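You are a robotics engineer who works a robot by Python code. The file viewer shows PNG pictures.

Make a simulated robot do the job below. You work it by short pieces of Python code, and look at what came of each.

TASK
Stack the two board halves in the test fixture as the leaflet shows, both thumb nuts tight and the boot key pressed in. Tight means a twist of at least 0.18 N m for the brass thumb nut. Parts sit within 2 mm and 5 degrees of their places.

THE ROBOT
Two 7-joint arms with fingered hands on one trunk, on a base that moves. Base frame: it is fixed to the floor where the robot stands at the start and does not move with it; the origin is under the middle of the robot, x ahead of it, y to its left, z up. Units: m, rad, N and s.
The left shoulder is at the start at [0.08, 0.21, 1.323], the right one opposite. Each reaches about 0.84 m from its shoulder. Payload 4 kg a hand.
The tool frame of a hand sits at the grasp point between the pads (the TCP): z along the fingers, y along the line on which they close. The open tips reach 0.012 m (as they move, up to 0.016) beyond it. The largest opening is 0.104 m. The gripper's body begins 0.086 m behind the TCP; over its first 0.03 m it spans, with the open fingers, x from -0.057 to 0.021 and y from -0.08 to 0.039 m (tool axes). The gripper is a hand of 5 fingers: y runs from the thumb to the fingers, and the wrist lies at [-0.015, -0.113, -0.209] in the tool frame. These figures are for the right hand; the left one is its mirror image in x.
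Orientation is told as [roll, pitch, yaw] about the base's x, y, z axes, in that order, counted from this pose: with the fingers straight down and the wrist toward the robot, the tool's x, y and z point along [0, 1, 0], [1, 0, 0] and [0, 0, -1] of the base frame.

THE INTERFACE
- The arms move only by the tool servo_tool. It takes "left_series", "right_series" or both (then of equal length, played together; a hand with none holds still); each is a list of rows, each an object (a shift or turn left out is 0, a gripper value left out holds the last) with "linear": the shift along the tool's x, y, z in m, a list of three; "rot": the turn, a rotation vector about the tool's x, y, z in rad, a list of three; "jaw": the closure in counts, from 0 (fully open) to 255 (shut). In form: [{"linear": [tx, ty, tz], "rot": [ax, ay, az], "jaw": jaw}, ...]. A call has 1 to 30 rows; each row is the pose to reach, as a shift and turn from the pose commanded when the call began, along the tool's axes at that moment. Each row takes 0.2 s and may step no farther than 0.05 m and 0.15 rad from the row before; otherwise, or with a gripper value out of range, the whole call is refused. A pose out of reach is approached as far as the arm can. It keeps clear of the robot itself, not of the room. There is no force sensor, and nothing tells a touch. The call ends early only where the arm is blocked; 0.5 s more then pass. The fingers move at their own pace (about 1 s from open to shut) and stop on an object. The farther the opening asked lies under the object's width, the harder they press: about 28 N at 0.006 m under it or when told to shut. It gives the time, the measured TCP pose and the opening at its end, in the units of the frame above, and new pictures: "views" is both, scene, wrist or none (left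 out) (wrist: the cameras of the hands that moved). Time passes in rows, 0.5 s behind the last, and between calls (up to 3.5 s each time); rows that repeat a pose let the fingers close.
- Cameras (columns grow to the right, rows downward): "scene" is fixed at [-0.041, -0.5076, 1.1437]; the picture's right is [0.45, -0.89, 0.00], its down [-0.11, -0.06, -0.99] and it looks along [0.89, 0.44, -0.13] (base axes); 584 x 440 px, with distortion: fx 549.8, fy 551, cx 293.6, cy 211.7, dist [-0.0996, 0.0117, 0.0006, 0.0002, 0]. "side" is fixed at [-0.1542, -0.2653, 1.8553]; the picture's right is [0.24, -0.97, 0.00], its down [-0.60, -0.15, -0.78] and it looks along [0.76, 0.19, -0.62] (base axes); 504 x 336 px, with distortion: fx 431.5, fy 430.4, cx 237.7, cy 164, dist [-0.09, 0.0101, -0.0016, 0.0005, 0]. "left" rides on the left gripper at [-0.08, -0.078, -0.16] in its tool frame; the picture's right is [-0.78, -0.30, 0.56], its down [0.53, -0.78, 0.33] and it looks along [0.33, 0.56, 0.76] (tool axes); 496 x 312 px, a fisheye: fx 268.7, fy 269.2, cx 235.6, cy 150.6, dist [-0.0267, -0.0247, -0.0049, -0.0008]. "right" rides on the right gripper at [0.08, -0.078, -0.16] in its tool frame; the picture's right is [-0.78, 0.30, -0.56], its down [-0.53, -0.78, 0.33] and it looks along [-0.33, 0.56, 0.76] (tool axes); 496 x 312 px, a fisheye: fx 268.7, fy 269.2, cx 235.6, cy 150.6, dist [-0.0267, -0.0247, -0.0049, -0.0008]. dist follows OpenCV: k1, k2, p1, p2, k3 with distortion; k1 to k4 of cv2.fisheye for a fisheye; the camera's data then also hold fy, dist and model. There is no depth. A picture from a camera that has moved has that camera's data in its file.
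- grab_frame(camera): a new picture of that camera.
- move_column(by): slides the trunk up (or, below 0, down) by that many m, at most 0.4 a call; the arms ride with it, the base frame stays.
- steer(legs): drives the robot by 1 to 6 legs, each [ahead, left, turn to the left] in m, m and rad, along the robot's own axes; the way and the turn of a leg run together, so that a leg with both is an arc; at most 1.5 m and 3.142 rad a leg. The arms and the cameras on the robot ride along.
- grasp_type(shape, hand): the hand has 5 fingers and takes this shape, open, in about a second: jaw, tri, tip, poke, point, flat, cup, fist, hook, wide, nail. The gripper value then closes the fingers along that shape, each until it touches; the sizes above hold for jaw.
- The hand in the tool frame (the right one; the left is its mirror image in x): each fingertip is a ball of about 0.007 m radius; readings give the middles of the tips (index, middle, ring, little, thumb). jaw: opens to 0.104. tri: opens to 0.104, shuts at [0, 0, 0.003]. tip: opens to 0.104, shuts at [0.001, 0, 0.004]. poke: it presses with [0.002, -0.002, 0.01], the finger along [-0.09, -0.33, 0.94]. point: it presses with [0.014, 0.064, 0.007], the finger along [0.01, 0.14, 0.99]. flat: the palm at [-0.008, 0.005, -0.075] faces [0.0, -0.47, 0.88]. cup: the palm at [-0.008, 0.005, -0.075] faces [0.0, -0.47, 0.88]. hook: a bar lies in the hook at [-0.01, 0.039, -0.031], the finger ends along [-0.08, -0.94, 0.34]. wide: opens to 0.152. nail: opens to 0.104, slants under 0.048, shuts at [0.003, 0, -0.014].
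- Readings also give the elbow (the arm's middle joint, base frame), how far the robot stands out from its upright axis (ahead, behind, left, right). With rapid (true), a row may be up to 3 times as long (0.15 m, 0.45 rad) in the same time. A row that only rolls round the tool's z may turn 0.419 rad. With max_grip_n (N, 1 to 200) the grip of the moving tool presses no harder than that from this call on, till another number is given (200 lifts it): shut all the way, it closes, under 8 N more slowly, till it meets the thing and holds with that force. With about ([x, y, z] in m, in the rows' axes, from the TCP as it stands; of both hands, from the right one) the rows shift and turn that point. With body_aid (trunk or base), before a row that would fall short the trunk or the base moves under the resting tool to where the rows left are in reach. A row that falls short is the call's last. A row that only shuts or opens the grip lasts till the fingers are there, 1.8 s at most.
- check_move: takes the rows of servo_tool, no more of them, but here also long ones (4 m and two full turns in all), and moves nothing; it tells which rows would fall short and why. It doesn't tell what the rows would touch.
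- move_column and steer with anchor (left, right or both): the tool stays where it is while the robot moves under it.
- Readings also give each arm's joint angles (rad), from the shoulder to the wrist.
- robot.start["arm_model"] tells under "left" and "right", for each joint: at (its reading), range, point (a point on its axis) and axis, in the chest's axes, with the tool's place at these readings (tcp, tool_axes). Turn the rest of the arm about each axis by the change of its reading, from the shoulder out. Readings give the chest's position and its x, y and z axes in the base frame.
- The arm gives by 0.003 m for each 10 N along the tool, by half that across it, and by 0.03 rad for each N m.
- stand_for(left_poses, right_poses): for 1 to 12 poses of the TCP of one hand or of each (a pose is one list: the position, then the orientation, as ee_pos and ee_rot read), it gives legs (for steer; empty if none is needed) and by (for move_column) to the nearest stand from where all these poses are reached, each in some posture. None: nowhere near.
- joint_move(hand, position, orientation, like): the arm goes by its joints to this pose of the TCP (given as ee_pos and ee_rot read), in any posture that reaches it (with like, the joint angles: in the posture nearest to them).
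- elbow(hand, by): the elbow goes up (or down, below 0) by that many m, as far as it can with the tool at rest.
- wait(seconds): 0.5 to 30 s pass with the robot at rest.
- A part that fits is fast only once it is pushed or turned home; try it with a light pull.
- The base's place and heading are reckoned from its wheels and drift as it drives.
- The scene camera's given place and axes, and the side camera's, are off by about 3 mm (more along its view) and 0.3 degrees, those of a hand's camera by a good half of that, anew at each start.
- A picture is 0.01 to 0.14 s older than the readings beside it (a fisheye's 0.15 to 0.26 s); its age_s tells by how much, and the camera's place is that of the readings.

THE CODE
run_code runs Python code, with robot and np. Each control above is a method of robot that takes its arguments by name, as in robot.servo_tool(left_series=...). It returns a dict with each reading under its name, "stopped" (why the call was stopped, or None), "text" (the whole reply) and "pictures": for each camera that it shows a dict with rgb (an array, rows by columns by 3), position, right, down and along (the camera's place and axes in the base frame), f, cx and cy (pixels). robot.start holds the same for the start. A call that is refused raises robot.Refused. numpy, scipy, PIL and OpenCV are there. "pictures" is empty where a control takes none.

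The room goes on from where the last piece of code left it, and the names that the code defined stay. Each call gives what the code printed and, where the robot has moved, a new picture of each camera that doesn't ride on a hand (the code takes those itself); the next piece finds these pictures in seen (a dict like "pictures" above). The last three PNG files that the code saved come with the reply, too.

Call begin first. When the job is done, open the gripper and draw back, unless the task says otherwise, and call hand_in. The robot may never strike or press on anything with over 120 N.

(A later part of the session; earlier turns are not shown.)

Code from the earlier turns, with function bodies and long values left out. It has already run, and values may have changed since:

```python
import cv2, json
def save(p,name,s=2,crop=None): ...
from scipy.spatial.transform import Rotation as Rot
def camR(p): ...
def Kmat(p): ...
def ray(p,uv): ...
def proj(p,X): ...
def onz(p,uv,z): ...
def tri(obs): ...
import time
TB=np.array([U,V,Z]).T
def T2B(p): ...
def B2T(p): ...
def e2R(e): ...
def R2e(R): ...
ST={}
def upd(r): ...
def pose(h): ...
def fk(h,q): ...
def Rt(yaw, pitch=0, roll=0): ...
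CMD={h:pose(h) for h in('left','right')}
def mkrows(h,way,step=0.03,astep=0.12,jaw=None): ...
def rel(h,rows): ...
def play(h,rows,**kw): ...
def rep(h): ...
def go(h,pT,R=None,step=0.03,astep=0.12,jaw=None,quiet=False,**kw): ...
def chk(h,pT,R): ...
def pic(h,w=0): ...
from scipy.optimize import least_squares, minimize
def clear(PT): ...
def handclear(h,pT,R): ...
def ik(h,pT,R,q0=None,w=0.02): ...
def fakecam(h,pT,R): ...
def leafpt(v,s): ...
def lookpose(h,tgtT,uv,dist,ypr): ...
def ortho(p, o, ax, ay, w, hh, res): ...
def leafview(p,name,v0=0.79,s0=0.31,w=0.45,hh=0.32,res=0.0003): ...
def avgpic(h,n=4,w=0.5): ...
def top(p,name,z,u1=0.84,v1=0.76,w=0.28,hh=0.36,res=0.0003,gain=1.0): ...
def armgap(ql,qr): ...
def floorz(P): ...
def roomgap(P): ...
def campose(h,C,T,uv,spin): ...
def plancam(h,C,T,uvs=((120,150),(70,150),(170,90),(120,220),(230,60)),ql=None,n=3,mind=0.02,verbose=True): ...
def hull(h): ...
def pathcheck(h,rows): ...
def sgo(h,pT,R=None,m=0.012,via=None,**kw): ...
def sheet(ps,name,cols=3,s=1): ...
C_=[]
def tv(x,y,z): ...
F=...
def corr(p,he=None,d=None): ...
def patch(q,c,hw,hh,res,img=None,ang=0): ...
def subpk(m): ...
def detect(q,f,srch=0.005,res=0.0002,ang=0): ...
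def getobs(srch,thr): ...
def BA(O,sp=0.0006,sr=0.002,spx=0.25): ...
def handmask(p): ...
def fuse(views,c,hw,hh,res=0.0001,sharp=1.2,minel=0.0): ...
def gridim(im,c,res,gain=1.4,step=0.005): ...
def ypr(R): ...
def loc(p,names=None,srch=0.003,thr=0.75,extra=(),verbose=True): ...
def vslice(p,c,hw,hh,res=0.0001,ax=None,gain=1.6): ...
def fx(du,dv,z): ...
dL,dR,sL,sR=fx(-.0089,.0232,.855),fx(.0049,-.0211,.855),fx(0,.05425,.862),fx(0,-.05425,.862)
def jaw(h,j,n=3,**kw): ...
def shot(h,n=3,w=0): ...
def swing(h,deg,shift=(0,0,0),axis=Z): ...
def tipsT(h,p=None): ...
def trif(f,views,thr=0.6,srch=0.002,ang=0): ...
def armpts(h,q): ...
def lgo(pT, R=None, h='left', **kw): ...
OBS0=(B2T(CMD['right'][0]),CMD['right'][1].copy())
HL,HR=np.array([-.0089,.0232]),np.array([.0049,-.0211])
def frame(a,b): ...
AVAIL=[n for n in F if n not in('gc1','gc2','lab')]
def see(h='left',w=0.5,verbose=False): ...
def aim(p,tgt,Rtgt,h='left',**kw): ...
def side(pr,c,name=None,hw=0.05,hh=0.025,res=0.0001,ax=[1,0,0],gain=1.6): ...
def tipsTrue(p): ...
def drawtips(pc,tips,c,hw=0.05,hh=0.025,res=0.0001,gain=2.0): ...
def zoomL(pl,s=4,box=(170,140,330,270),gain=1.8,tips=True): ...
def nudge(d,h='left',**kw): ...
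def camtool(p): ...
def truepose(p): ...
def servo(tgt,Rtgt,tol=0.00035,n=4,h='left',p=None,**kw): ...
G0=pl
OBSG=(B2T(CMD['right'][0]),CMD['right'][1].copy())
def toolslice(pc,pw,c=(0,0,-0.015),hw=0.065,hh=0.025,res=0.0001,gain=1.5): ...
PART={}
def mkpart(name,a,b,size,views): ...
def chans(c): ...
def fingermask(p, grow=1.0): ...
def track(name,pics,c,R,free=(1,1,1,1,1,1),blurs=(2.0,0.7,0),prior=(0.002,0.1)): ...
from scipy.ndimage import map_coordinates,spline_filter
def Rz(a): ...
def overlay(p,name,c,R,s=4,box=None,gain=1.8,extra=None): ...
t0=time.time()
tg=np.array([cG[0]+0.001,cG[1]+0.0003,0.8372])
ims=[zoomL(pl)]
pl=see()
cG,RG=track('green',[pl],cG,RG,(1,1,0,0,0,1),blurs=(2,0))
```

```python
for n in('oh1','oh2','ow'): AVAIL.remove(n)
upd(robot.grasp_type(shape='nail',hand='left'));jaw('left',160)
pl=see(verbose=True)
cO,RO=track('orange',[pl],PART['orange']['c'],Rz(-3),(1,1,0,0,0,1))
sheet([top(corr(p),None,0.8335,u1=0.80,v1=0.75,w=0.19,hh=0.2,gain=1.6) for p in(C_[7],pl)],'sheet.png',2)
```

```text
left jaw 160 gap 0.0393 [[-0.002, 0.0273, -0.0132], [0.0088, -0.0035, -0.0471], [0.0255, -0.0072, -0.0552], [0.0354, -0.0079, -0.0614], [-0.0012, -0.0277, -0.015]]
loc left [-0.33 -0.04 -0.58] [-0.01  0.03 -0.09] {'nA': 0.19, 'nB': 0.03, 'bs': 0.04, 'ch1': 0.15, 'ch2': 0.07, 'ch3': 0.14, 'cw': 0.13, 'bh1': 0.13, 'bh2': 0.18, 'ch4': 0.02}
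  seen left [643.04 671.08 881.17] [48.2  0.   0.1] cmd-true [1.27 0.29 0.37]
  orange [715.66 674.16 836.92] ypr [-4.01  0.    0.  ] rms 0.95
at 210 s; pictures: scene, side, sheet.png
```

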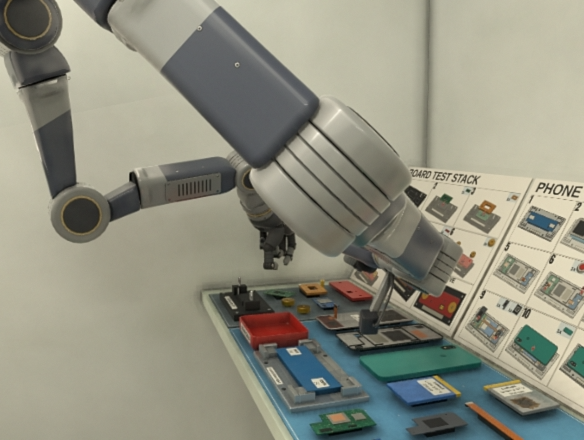

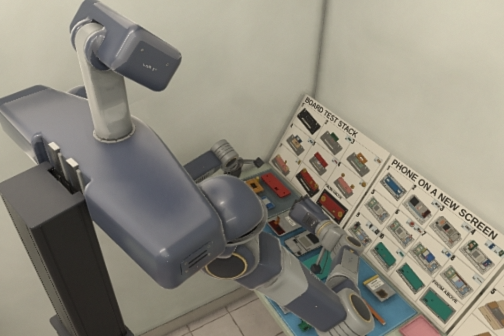

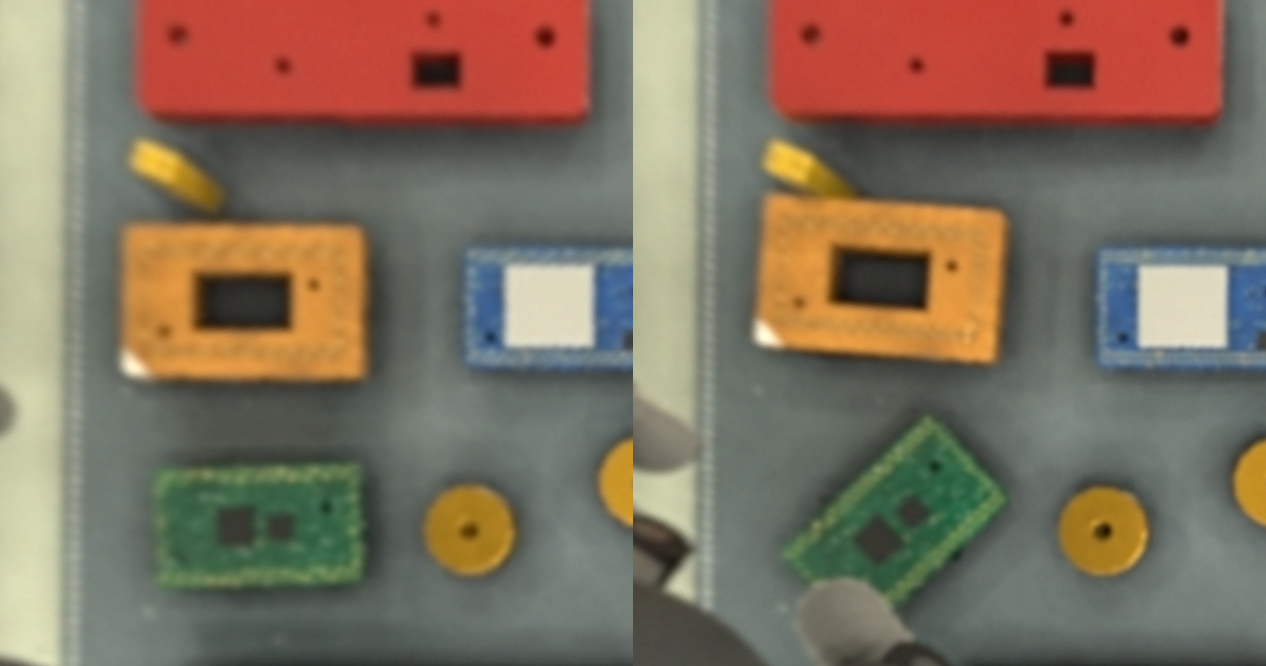

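```python
cG,RG=track('green',[pl],cG,RG,(1,1,0,0,0,1),blurs=(0,))
yawG=Rot.from_matrix(RG).as_euler('xyz',degrees=True)[2]
Rg=Rt(yawG,-1.5)
tg=cG+RG@np.array([0.0004,0.0024,0]);tg[2]=0.833
aim(pl,tg,Rg,step=0.008);pl=see()
cG,RG=track('green',[pl],cG,RG,(1,1,0,0,0,1),blurs=(0,))
tg[2]=0.8233
pl=servo(tg,Rg,p=pl,tol=0.0005,step=0.003)
cG,RG=track('green',[pl],cG,RG,(1,1,0,0,0,1),blurs=(0,))
G2=pl;print(ST['left_fingertips'])
sheet([overlay(pl,'green',cG,RG,s=5),zoomL(pl,5)],'sheet.png',2)
```

```text
green [642.22 671.73 833.1 ] ypr [43.16  0.    0.  ] rms 0.85
left T [0.6401 0.6733 0.8337] ypr [43.  -1.5 -0.2] err mm [-2.  -0.7  0.3] errdeg [-0.07 -0.09  0.09] gap 0.0399 elb [0.246 0.545 1.029] q [0.094, 0.271, -0.168, 1.278, -0.356, -0.984, 0.686] t 211.5
  seen left [641.16 673.17 832.68] [43.1 -1.4 -0.3] cmd-true [0.97 0.87 0.69]
  green [642.24 671.57 833.1 ] ypr [43.18  0.    0.  ] rms 1.37
left T [0.6394 0.6747 0.8238] ypr [43.1 -1.6  0.5] err mm [-2.5  0.1 -0.2] errdeg [0.2  0.16 0.13] gap 0.0399 elb [0.245 0.543 1.03 ] q [0.091, 0.272, -0.169, 1.246, -0.379, -0.963, 0.703] t 213.1
  seen left [640.5  673.98 824.17] [43.1 -1.5  0.5] cmd-true [ 1.34  0.65 -0.18]
left T [0.6419 0.6733 0.823 ] ypr [43.2 -1.3 -0.1] err mm [-0.4 -1.1 -0.1] errdeg [-0.1   0.23  0.13] gap 0.0399 elb [0.247 0.549 1.027] q [0.094, 0.274, -0.166, 1.243, -0.363, -0.958, 0.698] t 214.1
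  seen left [641.64 673.91 823.21] [43.1 -1.4 -0.2] cmd-true [ 0.56  0.49 -0.09]
left T [0.6413 0.6737 0.8229] ypr [43.  -1.7  0. ] err mm [-0.1 -0.5 -0.3] errdeg [ 0.01 -0.02 -0.23] gap 0.0399 elb [0.245 0.546 1.027] q [0.093, 0.269, -0.168, 1.248, -0.375, -0.956, 0.705] t 215.4
  seen left [640.74 673.87 823.71] [43.1 -1.7  0.2] cmd-true [ 0.7   0.37 -0.51]
  green [642.28 671.71 833.1 ] ypr [43.15  0.    0.  ] rms 1.7
[[-0.002, 0.0273, -0.0132], [0.0088, -0.0035, -0.0471], [0.0255, -0.0072, -0.0552], [0.037, -0.0079, -0.0617], [-0.0018, -0.0281, -0.0146]]
at 216 s; pictures: scene, side, sheet.png
```

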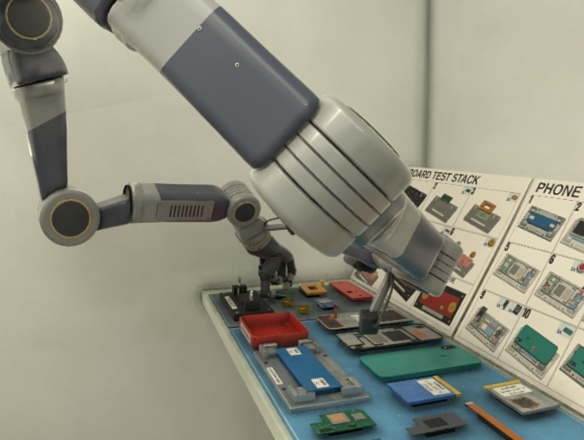

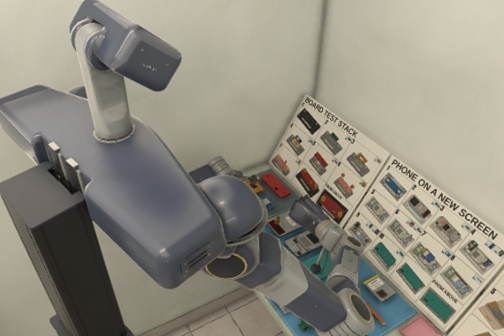

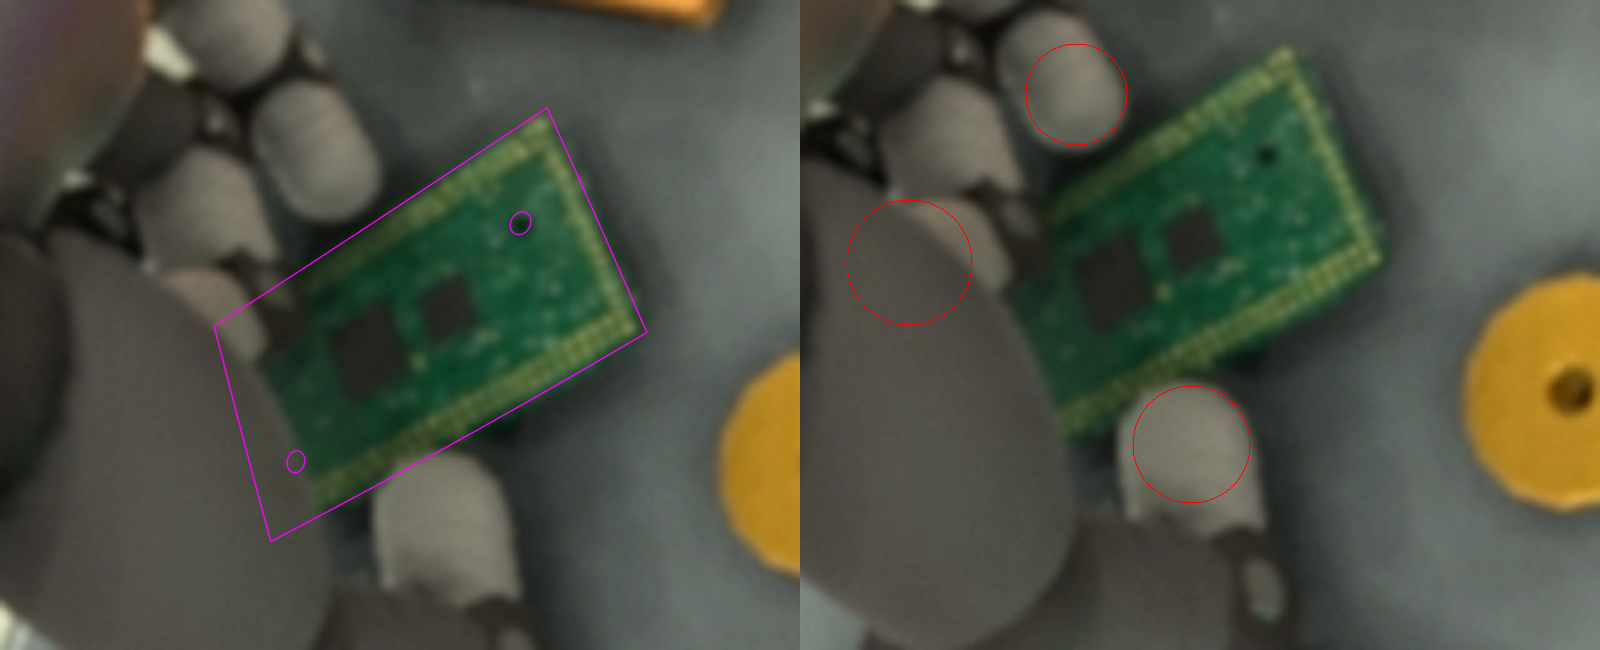

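```python
jaw('left',255,n=1,max_grip_n=4)
pl=see();print(ST['left_finger_gap'],ST['left_fingertips'])
c1,R1_=track('green',[pl],cG,RG,(1,1,0,0,0,1),blurs=(1,0));track('green',[pl],c1,R1_,blurs=(0,))
G3=pl
sheet([overlay(pl,'green',c1,R1_,s=5),zoomL(pl,5)],'sheet.png',2)
```

```text
left jaw 255 gap 0.0316 [[-0.0017, 0.0221, -0.0135], [0.0088, -0.0034, -0.0516], [0.0251, -0.0079, -0.0595], [0.0355, -0.008, -0.0645], [-0.0013, -0.0243, -0.016]]
  seen left [641.14 673.92 823.38] [43.  -1.8  0.2] cmd-true [ 0.29  0.32 -0.18]
0.0317 [[-0.0017, 0.0221, -0.0135], [0.0091, -0.0027, -0.0528], [0.0255, -0.0062, -0.0611], [0.0357, -0.0076, -0.0673], [-0.0013, -0.0243, -0.016]]
  green [641.96 670.91 833.1 ] ypr [41.69  0.    0.  ] rms 1.97
  green [642.88 673.74 828.15] ypr [40.11 -2.14 -3.37] rms 1.94
at 217 s; pictures: scene, side, sheet.png
```

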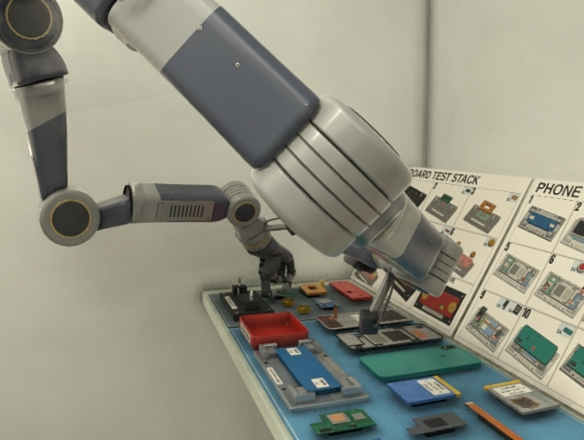

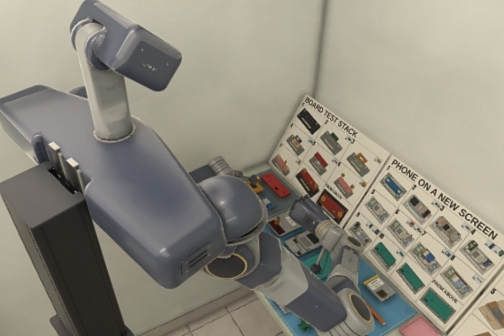

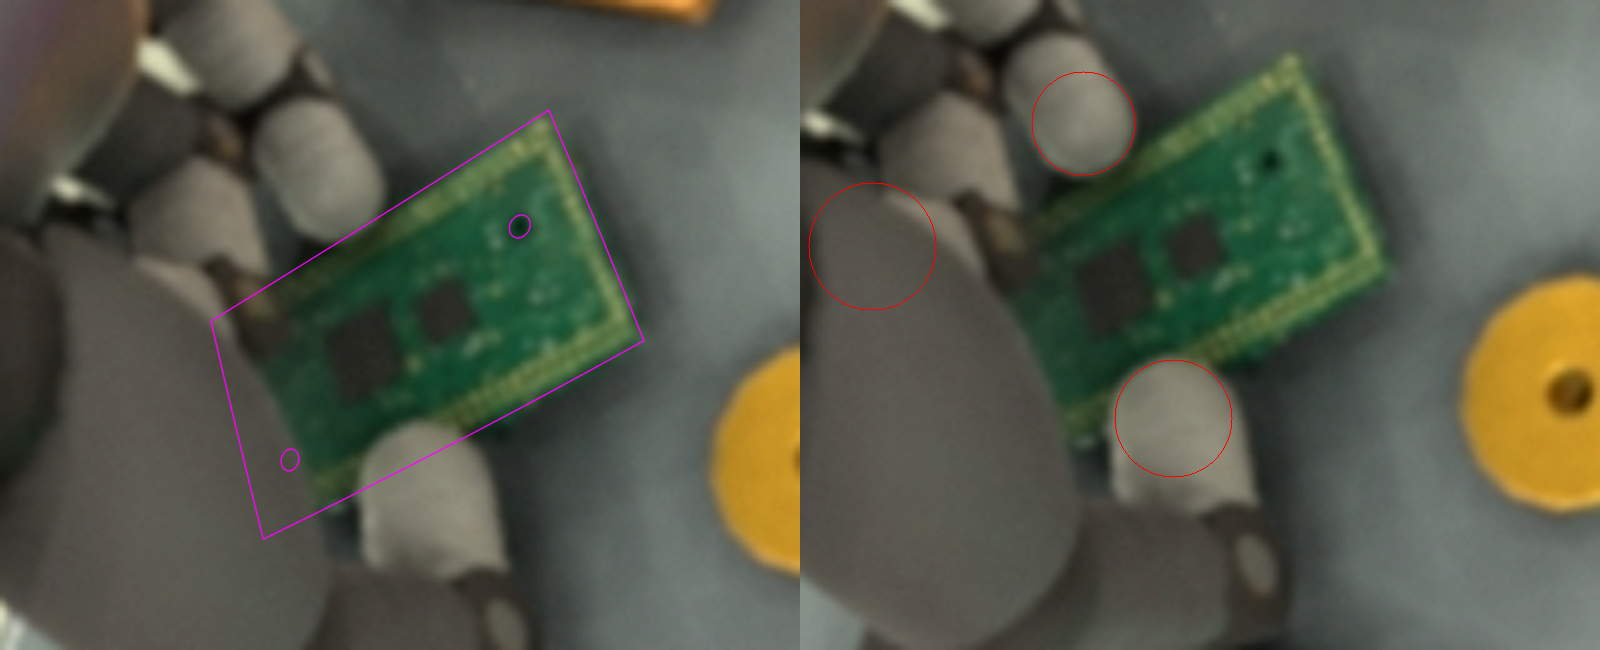

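```python
def flow(pa,pb,pts,w=7):
    a=cv2.GaussianBlur(chans(pa['rgbf'].reshape(-1,3)).reshape(312,496,3).astype(np.float32),(0,0),0.6);b=cv2.GaussianBlur(chans(pb['rgbf'].reshape(-1,3)).reshape(312,496,3).astype(np.float32),(0,0),0.6);out=[]
    for u,v in np.int32(np.round(pts)):
        up=lambda x:cv2.resize(x,None,fx=4,fy=4,interpolation=cv2.INTER_CUBIC)
        m=cv2.matchTemplate(up(b[v-w-8:v+w+9,u-w-8:u+w+9]),up(a[v-w:v+w+1,u-w:u+w+1]),cv2.TM_CCOEFF_NORMED);x,y,s=subpk(m);out.append([x/4-8,y/4-8,s])
    return np.array(out)
gp=proj(corr(G3),T2B(c1+np.array([[0,0.006,0],[0,-0.007,0],[0.008,-0.024,0],[-0.011,-0.024,0]])@R1_.T))
nudge([0,0,4],step=0.002);pl=see();print(flow(G3,pl,gp).round(2).tolist());G4=pl
pl=see(w=3);print(flow(G3,pl,gp).round(2).tolist(),ST['left_finger_gap'])
sheet([zoomL(G3,4),zoomL(pl,4)],'sheet.png',2)
```

```text
left T [0.6404 0.6738 0.8273] ypr [43.1 -1.8  0.1] err mm [-1.1 -0.5  0.1] errdeg [ 0.14  0.02 -0.11] gap 0.0301 elb [0.244 0.546 1.027] q [0.091, 0.267, -0.168, 1.26, -0.374, -0.967, 0.702] t 218.2
  seen left [640.39 673.15 826.74] [43.1 -1.7  0.1] cmd-true [1.05 1.09 0.46]
[[1.6, 0.85, 0.97], [0.47, 0.14, 0.98], [-1.02, -0.81, 0.96], [-0.25, -0.37, 0.94]]
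  seen left [640.33 673.35 827.12] [43.1 -1.7  0.1] cmd-true [1.11 0.89 0.09]
[[1.59, 0.84, 0.97], [0.44, 0.13, 0.98], [-1.02, -0.79, 0.96], [-0.17, -0.38, 0.94]] 0.0299
at 222 s; pictures: scene, side, sheet.png
```

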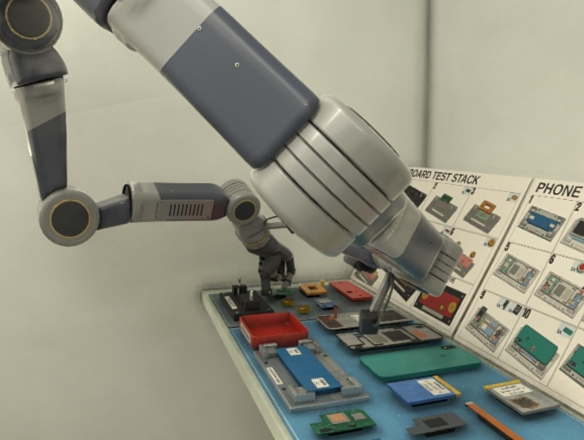

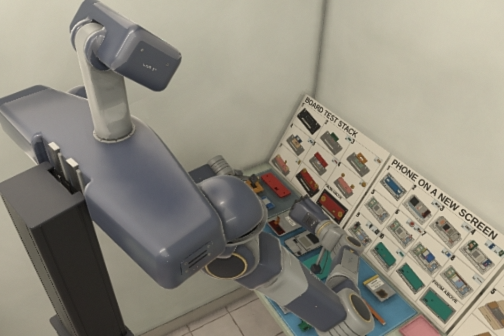

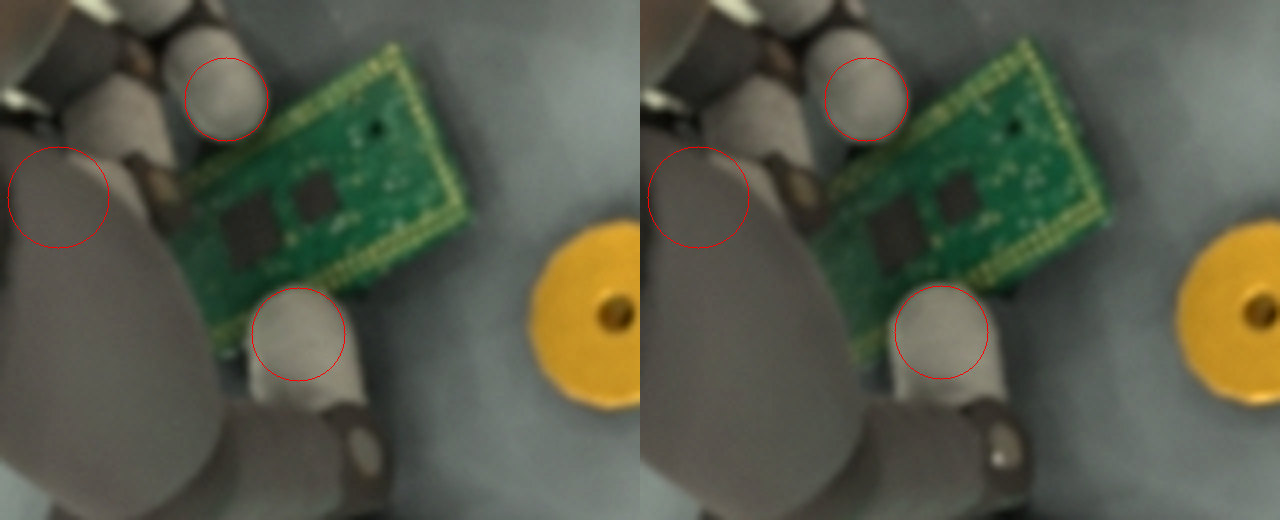

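```python
ims=[]
for dz in(3,4,8):
    nudge([0,0,dz],step=0.002);pl=see();print(flow(G3,pl,gp).round(2).tolist(),ST['left_finger_gap']);ims.append(zoomL(pl,3))
sheet(ims,'sheet.png',3)
```

```text
left T [0.6389 0.6744 0.8307] ypr [43.2 -1.8  0.1] err mm [-2.5  0.2  0.5] errdeg [ 0.18 -0.02  0.01] gap 0.0299 elb [0.244 0.546 1.027] q [0.093, 0.267, -0.168, 1.272, -0.368, -0.977, 0.693] t 222.3
  seen left [640.24 673.95 830.66] [43.1 -1.7  0.2] cmd-true [ 1.19  0.29 -0.45]
[[1.58, 0.84, 0.97], [0.46, 0.21, 0.98], [-1.03, -0.77, 0.96], [-0.17, -0.38, 0.94]] 0.0299
left T [0.6393 0.6745 0.834 ] ypr [43.1 -1.8  0.1] err mm [-2.1  0.3 -0.2] errdeg [ 0.14  0.02 -0.11] gap 0.0299 elb [0.244 0.546 1.027] q [0.093, 0.267, -0.166, 1.285, -0.367, -0.988, 0.688] t 223.5
  seen left [640.2  673.63 834.54] [43.1 -1.7  0.2] cmd-true [ 1.23  0.61 -0.34]
[[1.54, 0.84, 0.97], [0.39, 0.13, 0.98], [-1.03, -0.77, 0.96], [-0.17, -0.38, 0.94]] 0.0299
left T [0.6393 0.6742 0.8437] ypr [43.1 -1.8  0.1] err mm [-2.1  0.   1.5] errdeg [ 0.14  0.02 -0.11] gap 0.0299 elb [0.248 0.546 1.028] q [0.091, 0.269, -0.166, 1.309, -0.36, -1.014, 0.677] t 225.1
  seen left [640.66 673.42 842.49] [43.  -1.7  0.1] cmd-true [ 0.77  0.82 -0.29]
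[[1.64, 0.88, 0.96], [0.43, 0.21, 0.98], [-1.08, -0.81, 0.95], [-0.14, -0.38, 0.93]] 0.0299
at 226 s; pictures: scene, side, sheet.png
```

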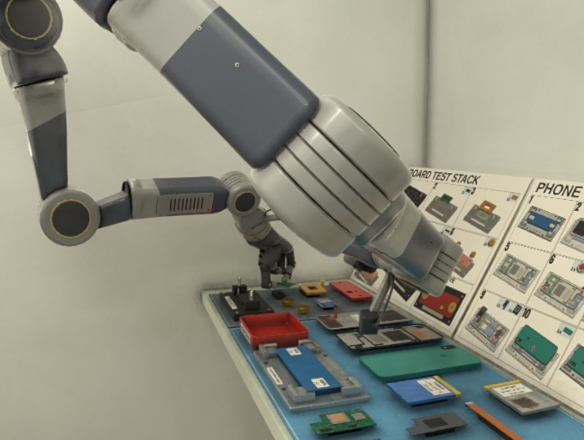

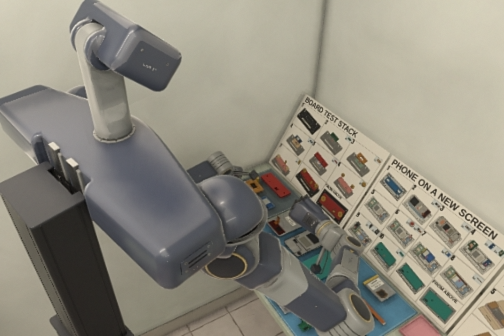

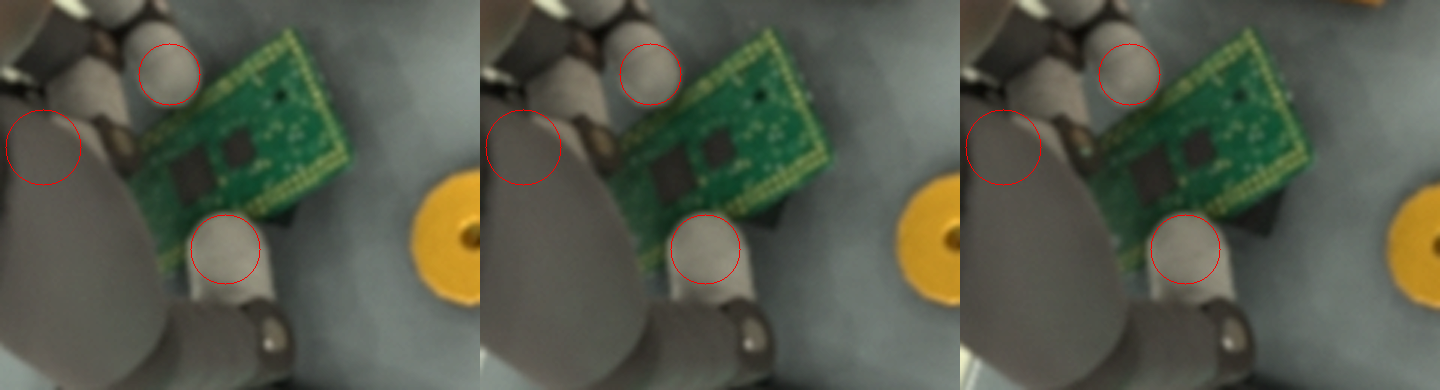

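```python
lgo(B2T(CMD['left'][0])+[0,0,0.045],step=0.008)
lgo([0.558,0.624,0.885],Rt(0,-1.7),step=0.01,astep=0.06)
sgo('right',OBS0[0]+[0,0.0,0.0],OBS0[1],via=[(OBS0[0]+[0.04,-0.10,0.01],OBS0[1])],m=-0.005)
pl=see(verbose=True);pr=see('right',0,True);print(flow(G3,pl,gp).round(2).tolist(),ST['left_finger_gap'])
t,R=truepose(pl)
sheet([side(pr,t+[0,0,0.0],hw=0.05,hh=0.035,res=0.000125),zoomL(pl,5)],'sheet.png',2);save(pr,'right.png',2)
```

```text
left T [0.6412 0.6732 0.8879] ypr [43.1 -1.8  0.1] err mm [-0.2 -1.   0.7] errdeg [ 0.14  0.02 -0.11] gap 0.0299 elb [0.252 0.544 1.031] q [0.089, 0.291, -0.161, 1.435, -0.33, -1.15, 0.616] t 227.3
left T [0.5571 0.6231 0.8847] ypr [-0.  -1.7 -0.2] err mm [-0.9 -0.9 -0.3] errdeg [-0.23 -0.02 -0.02] gap 0.0299 elb [0.17  0.513 1.025] q [0.278, -0.003, -0.093, 1.738, 0.305, -1.127, -0.49] t 230.4
right T [0.6256 0.5343 0.9486] ypr [134.6 -24.9 -65.7] err mm [-2.  -0.5  0.3] errdeg [-0.27  0.16 -0.22] gap 0.0959 elb [0.459 0.047 1.08 ] q [0.545, 0.635, -1.604, 1.15, -0.361, 0.564, -0.026] t 232.2
loc left [-0.23 -1.45 -0.46] [-0.   -0.01 -0.05] {'s2': 0.02, 's4': 0.07, 'nA': 0.13, 'nB': 0.17, 'bs': 0.16, 'ch1': 0.16, 'ch2': 0.05, 'ch3': 0.13, 'cw': 0.3, 'bh1': 0.37, 'bh2': 0.15, 'ch4': 0.17}
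  seen left [556.73 623.28 885.72] [ 0.1 -1.7 -0.2] cmd-true [ 1.27  0.72 -0.72]
loc right [ 0.57 -0.04  0.29] [ 0.01 -0.01 -0.  ] {'s2': 0.24, 's4': 0.16, 'nA': 0.25, 'nB': 0.07, 'bs': 0.21}
  seen right [625.35 535.02 949.31] [134.7 -25.  -65.8] cmd-true [ 2.23 -0.24 -1.01]
[[1.7, 1.03, 0.96], [0.56, 0.27, 0.97], [-1.12, -0.81, 0.9], [-0.15, -0.43, 0.94]] 0.0299
at 233 s; pictures: scene, side, sheet.png, right.png
```

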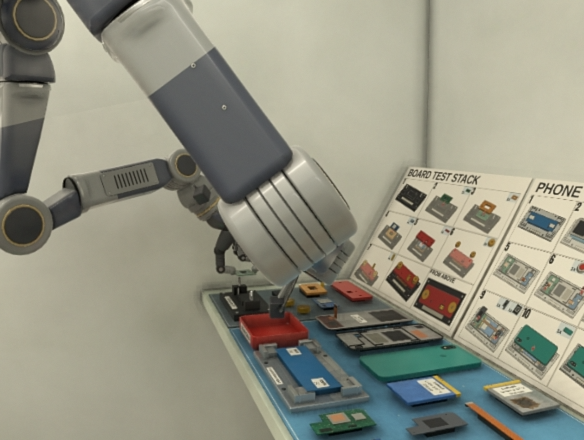

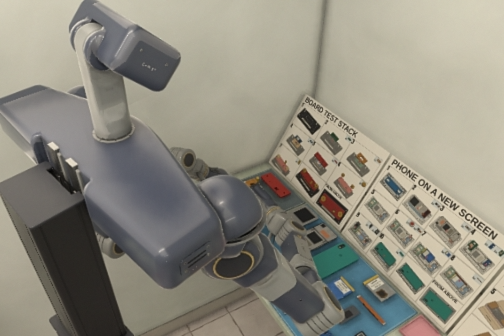

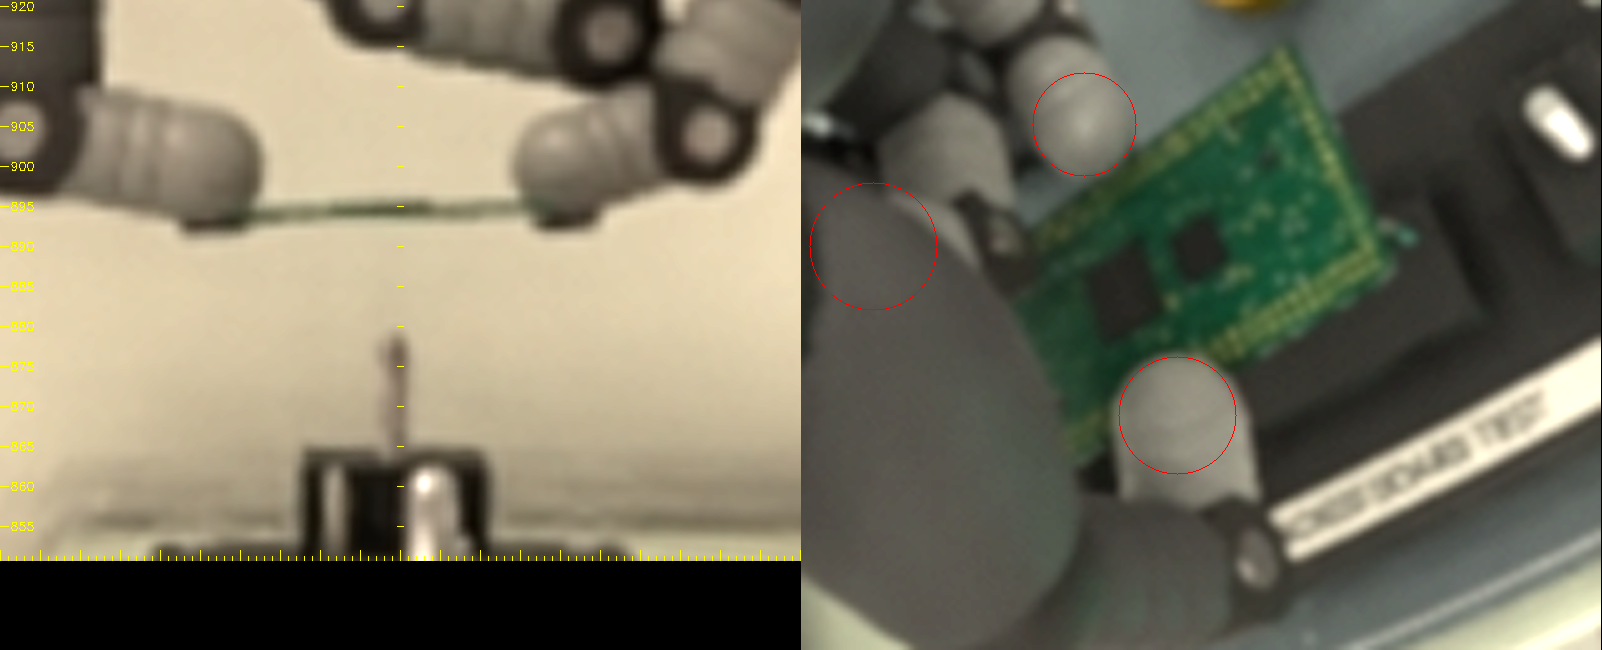

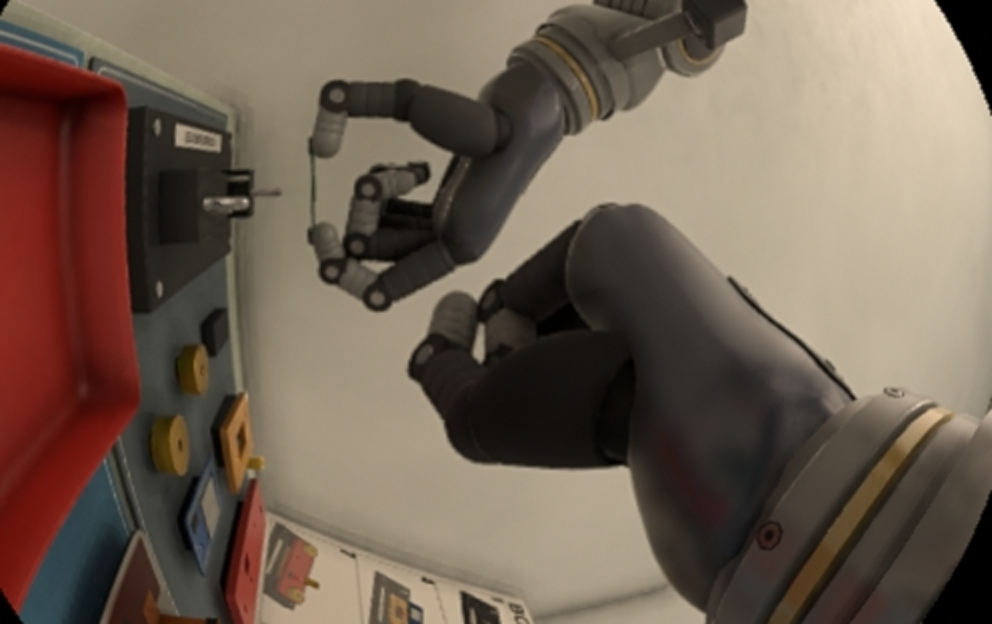

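```python
cr=B2T(corr(pr)['position']);print(cr)
p0=np.array([t[0],t[1],0.8944]);e1=np.array([np.cos(np.radians(1.76)),0,np.sin(np.radians(1.76))]);e2=p0-cr;n_=np.cross(e1,e2);n_/=np.linalg.norm(n_);print(n_)
R0b=Rot.align_vectors([n_],[[0,0,1]])[0].as_matrix()
def inplane(name,pics,c,R,n_,p0,**kw):
    for i in range(2):
        c=np.array(c,float);c[2]=p0[2]-(n_[0]*(c[0]-p0[0])+n_[1]*(c[1]-p0[1]))/n_[2]
        c,R=track(name,pics,c,R,(1,1,0,0,0,1),blurs=(1.5,0) if i==0 else(0,))
        R=Rot.align_vectors([n_],[R[:,2]])[0].as_matrix()@R
    return c,R
cb,Rb=inplane('green',[pl],[0.5565,0.621,0.895],R0b@Rz(-1),n_,p0+[0,0,0.0005])
def sethold(p,c,R):
    t,Rh=truepose(p);Rh=TB.T@Rh;return Rh.T@(c-t),Rh.T@R
def held(p,H=None):
    H=HOLD if H is None else H
    t,Rh=truepose(p);Rh=TB.T@Rh;return t+Rh@H[0],Rh@H[1]
def handfor(c,R,H=None):
    H=HOLD if H is None else H
    Rh=R@H[1].T;return np.array(c)-Rh@H[0],TB@Rh
HOLD=sethold(pl,cb,Rb);print(HOLD)
RF=Rz(-0.4);CF=fx(0,0,0)
tg,Rg=handfor(CF+[0,0,0.876],RF);print(tg,ypr(Rg))
pl=servo(tg,Rg,p=pl,tol=0.0006,n=2);pr=see('right',0)
c,R=held(pl);print(c,Rot.from_matrix(R).as_euler('xyz',degrees=True));track('green',[pl],c,R,(1,1,0,0,0,1),blurs=(0,))
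sheet([overlay(pr,'green',c,R,s=8,box=[90,60,180,140],gain=1.4),overlay(pl,'green',c,R,s=5)],'sheet.png',2)
```

```text
[0.5453 0.3604 0.9112]
[-0.0306  0.065   0.9974]
  green [554.73 620.27 895.04] ypr [ 0.64 -1.82 -3.7 ] rms 1.69
  green [554.73 620.27 895.03] ypr [ 0.64 -1.72 -3.75] rms 1.69
(array([-0.003 , -0.0017, -0.0094]), array([[ 0.0099,  0.998 ,  0.0622],
       [ 1.    , -0.0098, -0.0018],
       [-0.0012,  0.0622, -0.9981]]))
[0.5593 0.6245 0.8668] [-1.   0.1  3.6]
left T [0.5574 0.624  0.8668] ypr [-1.  -0.1  3.5] err mm [-3.2 -1.2  0.7] errdeg [-0.23 -0.11 -0.  ] gap 0.0299 elb [0.172 0.512 1.022] q [0.253, -0.002, -0.115, 1.688, 0.229, -1.072, -0.483] t 234.0
  seen left [558.85 624.26 866.87] [-1.  -0.1  3.5] cmd-true [ 1.75  0.95 -0.74]
  seen right [625.48 534.84 949.32] [134.7 -25.  -65.8] cmd-true [ 2.11 -0.06 -1.02]
[0.557  0.6207 0.876 ] [-0.0341 -0.2059 -0.3977]
  green [556.99 620.7  876.02] ypr [-0.27 -0.21 -0.03] rms 1.66
at 235 s; pictures: scene, side, sheet.png
```

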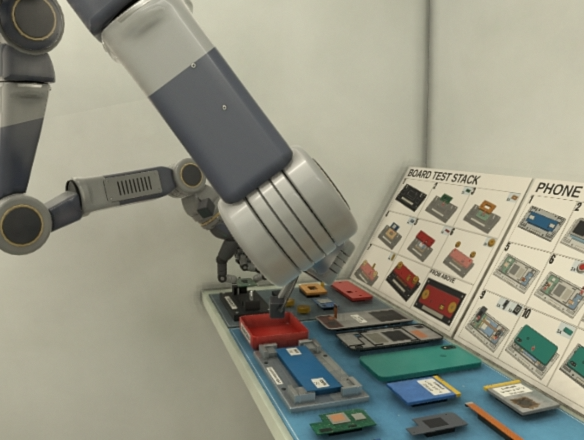

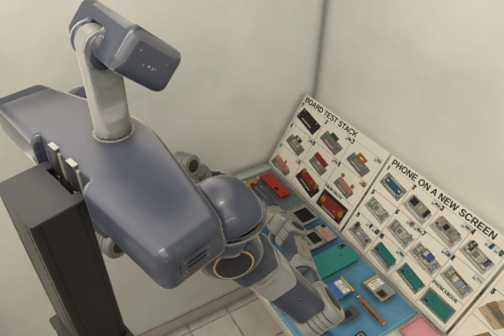

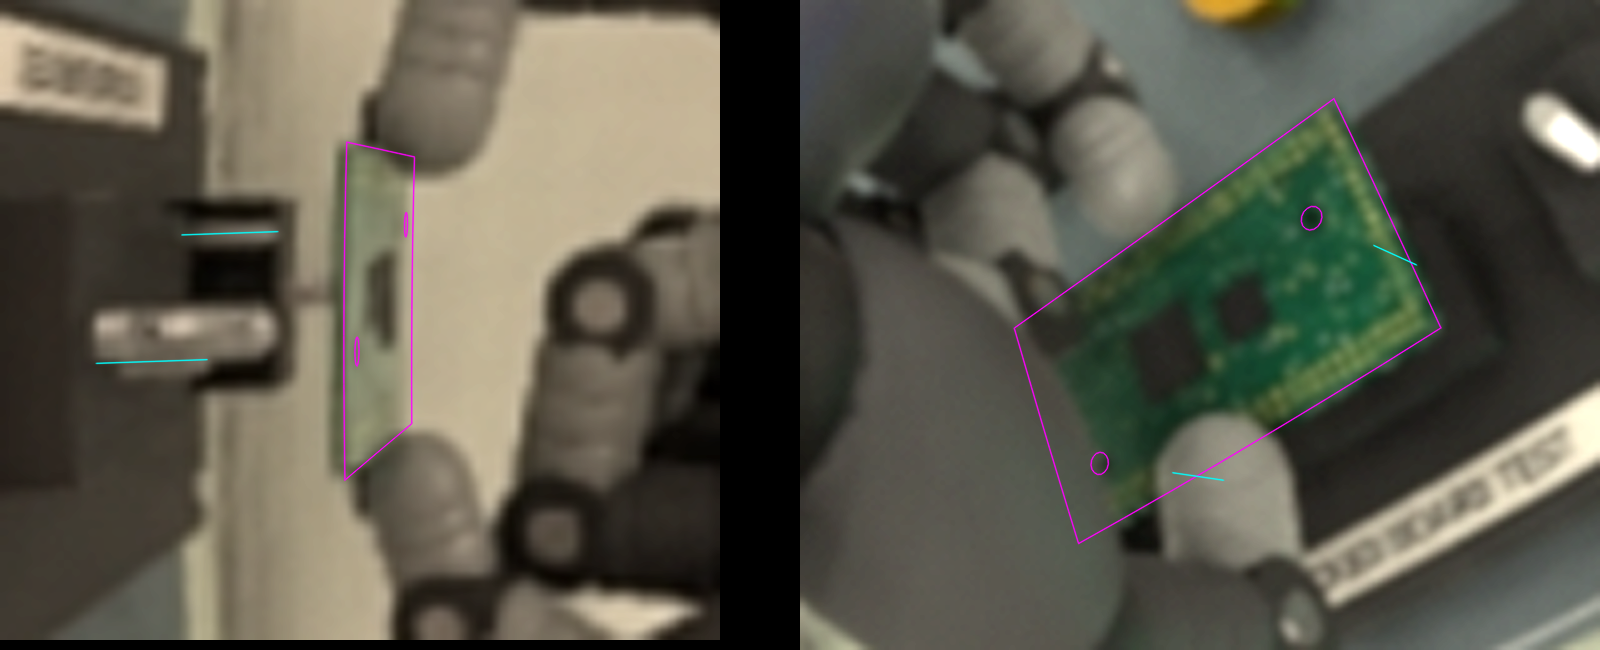

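```python
def place(z,p,tol=0.0003,n=5,off=(0,0),R=None,**kw):
    R=RF if R is None else R
    tg,Rg=handfor(CF+[off[0],off[1],z],R)
    for i in range(n):
        c,Rb=held(p);e=c-(CF+[off[0],off[1],z]);ea=np.degrees(Rot.from_matrix(Rb@R.T).as_rotvec())
        if i and np.abs(e[:2]).max()<tol and abs(e[2])<0.0007 and abs(ea).max()<0.6: break
        Rn=CMD['left'][1] if abs(ea).max()<0.5 else TB@R@Rb.T@TB.T@CMD['left'][1]
        dd=-e if abs(ea).max()<0.5 else tg-truepose(p)[0]
        if i: dd=dd*0.75
        lgo(B2T(CMD['left'][0])+dd,Rn,**dict(dict(step=0.003),**kw));p=see()
    c,Rb=held(p);print('  => part err mm',((c-CF)*1000).round(2),'ang',np.degrees(Rot.from_matrix(Rb@R.T).as_rotvec()).round(2))
    return p
_rep=rep
def rep(h):
    if VERB: _rep(h)
VERB=False
def both(name,s=5):
    pr=see('right',0);c,R=held(pl)
    sheet([overlay(pr,name,c,R,s=8,box=[90,55,180,145],gain=1.6),overlay(pl,name,c,R,s=s)],'sheet.png',2);return pr
pl=place(0.862,pl);H0=pl
c,R=held(pl);track('green',[pl],c,R,(1,1,0,0,0,1),blurs=(0,));pr=both('green')
```

```text
seen left [560.11 624.32 852.4 ] [-1.  -0.2  3.5] cmd-true [ 0.99  1.1  -0.3 ]
  seen left [560.13 624.39 852.42] [-1.  -0.2  3.5] cmd-true [0.42 1.14 0.02]
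  seen left [558.48 624.25 853.56] [-1.  -0.1  3.6] cmd-true [ 1.5   1.35 -0.8 ]
  seen left [559.55 624.62 852.43] [-1.  -0.2  3.5] cmd-true [ 1.09  1.15 -0.21]
  => part err mm [  0.18   0.14 861.59] ang [-0.05 -0.27  0.  ]
  green [557.72 621.04 861.59] ypr [-0.36 -0.27 -0.05] rms 1.57
  seen right [625.48 534.91 949.31] [134.7 -25.  -65.8] cmd-true [ 2.11 -0.13 -1.01]
at 239 s; pictures: scene, side, sheet.png
```

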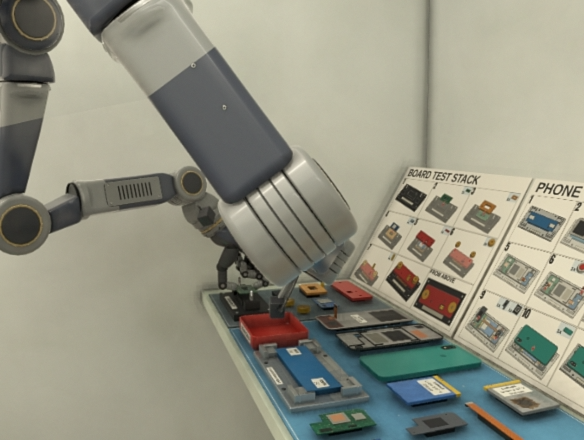

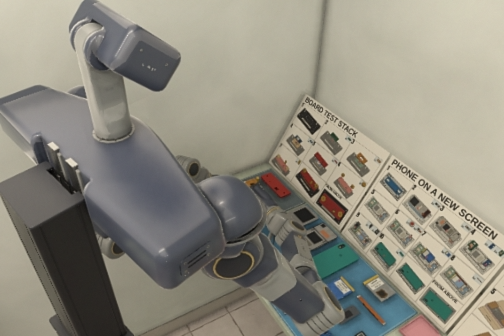

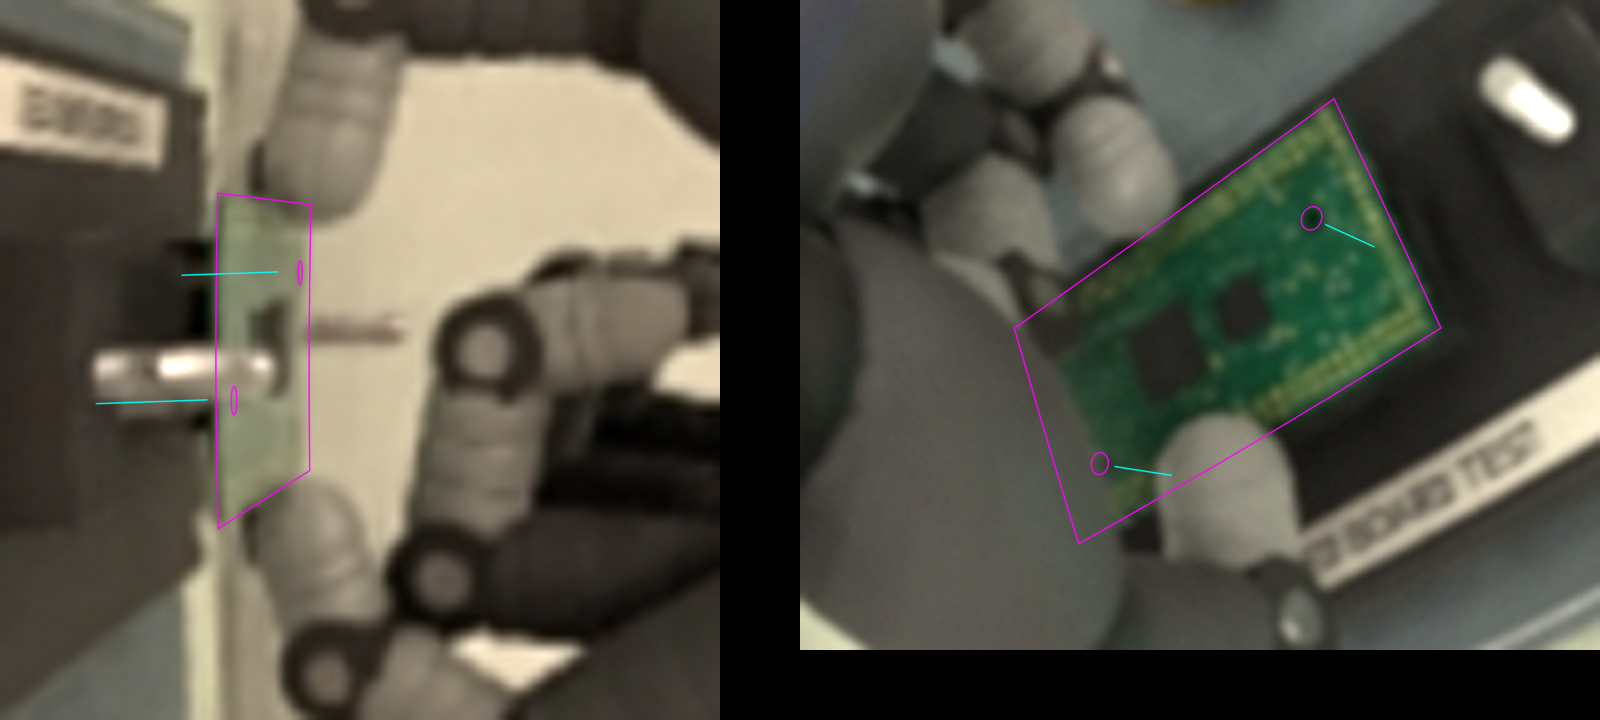

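```python
def down(dz,ref,pts,gain=0.5):
    global pl
    c,Rb=held(pl);e=c-CF
    lgo(B2T(CMD['left'][0])+[-e[0]*gain,-e[1]*gain,-dz/1000],step=0.001);pl=see()
    c,Rb=held(pl);f=flow(ref,pl,pts)
    print('  part',((c-CF)*1000).round(2),np.degrees(Rot.from_matrix(Rb@RF.T).as_rotvec()).round(2),'flow',f.round(2).tolist(),'gap',ST['left_finger_gap'])
    return np.abs(f[:,:2]).max()
ims=[]
for k in range(3):
    m=down(2,H0,gp);ims.append(zoomL(pl,3,tips=False))
    if m>0.7: break
pr=both('green');sheet(ims,'seq.png',3)
```

```text
seen left [558.85 625.16 850.6 ] [-1.  -0.2  3.5] cmd-true [ 1.7   0.54 -0.38]
  part [ -0.52   0.68 859.75] [-0.06 -0.28 -0.  ] flow [[-0.0, 0.02, 0.99], [0.05, -0.0, 1.0], [-0.05, 0.09, 0.99], [-0.01, -0.0, 1.0]] gap 0.0299
  seen left [559.89 624.36 848.1 ] [-1.  -0.2  3.6] cmd-true [0.92 1.   0.12]
  part [  0.52  -0.12 857.25] [-0.01 -0.27  0.01] flow [[0.07, 0.12, 0.99], [0.06, 0.01, 1.0], [0.02, -0.21, 0.93], [-0.04, -0.04, 1.0]] gap 0.0299
  seen left [559.14 624.02 847.04] [-0.9 -0.1  3.5] cmd-true [ 1.41  1.4  -0.82]
  part [ -0.22  -0.45 856.19] [-0.06 -0.21  0.04] flow [[0.0, 0.07, 0.99], [0.02, -0.01, 1.0], [-0.01, -0.25, 0.86], [-0.11, -0.05, 0.99]] gap 0.0299
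  seen right [625.45 534.99 949.28] [134.7 -25.  -65.8] cmd-true [ 2.14 -0.21 -0.98]
at 244 s; pictures: scene, side, sheet.png, seq.png
```

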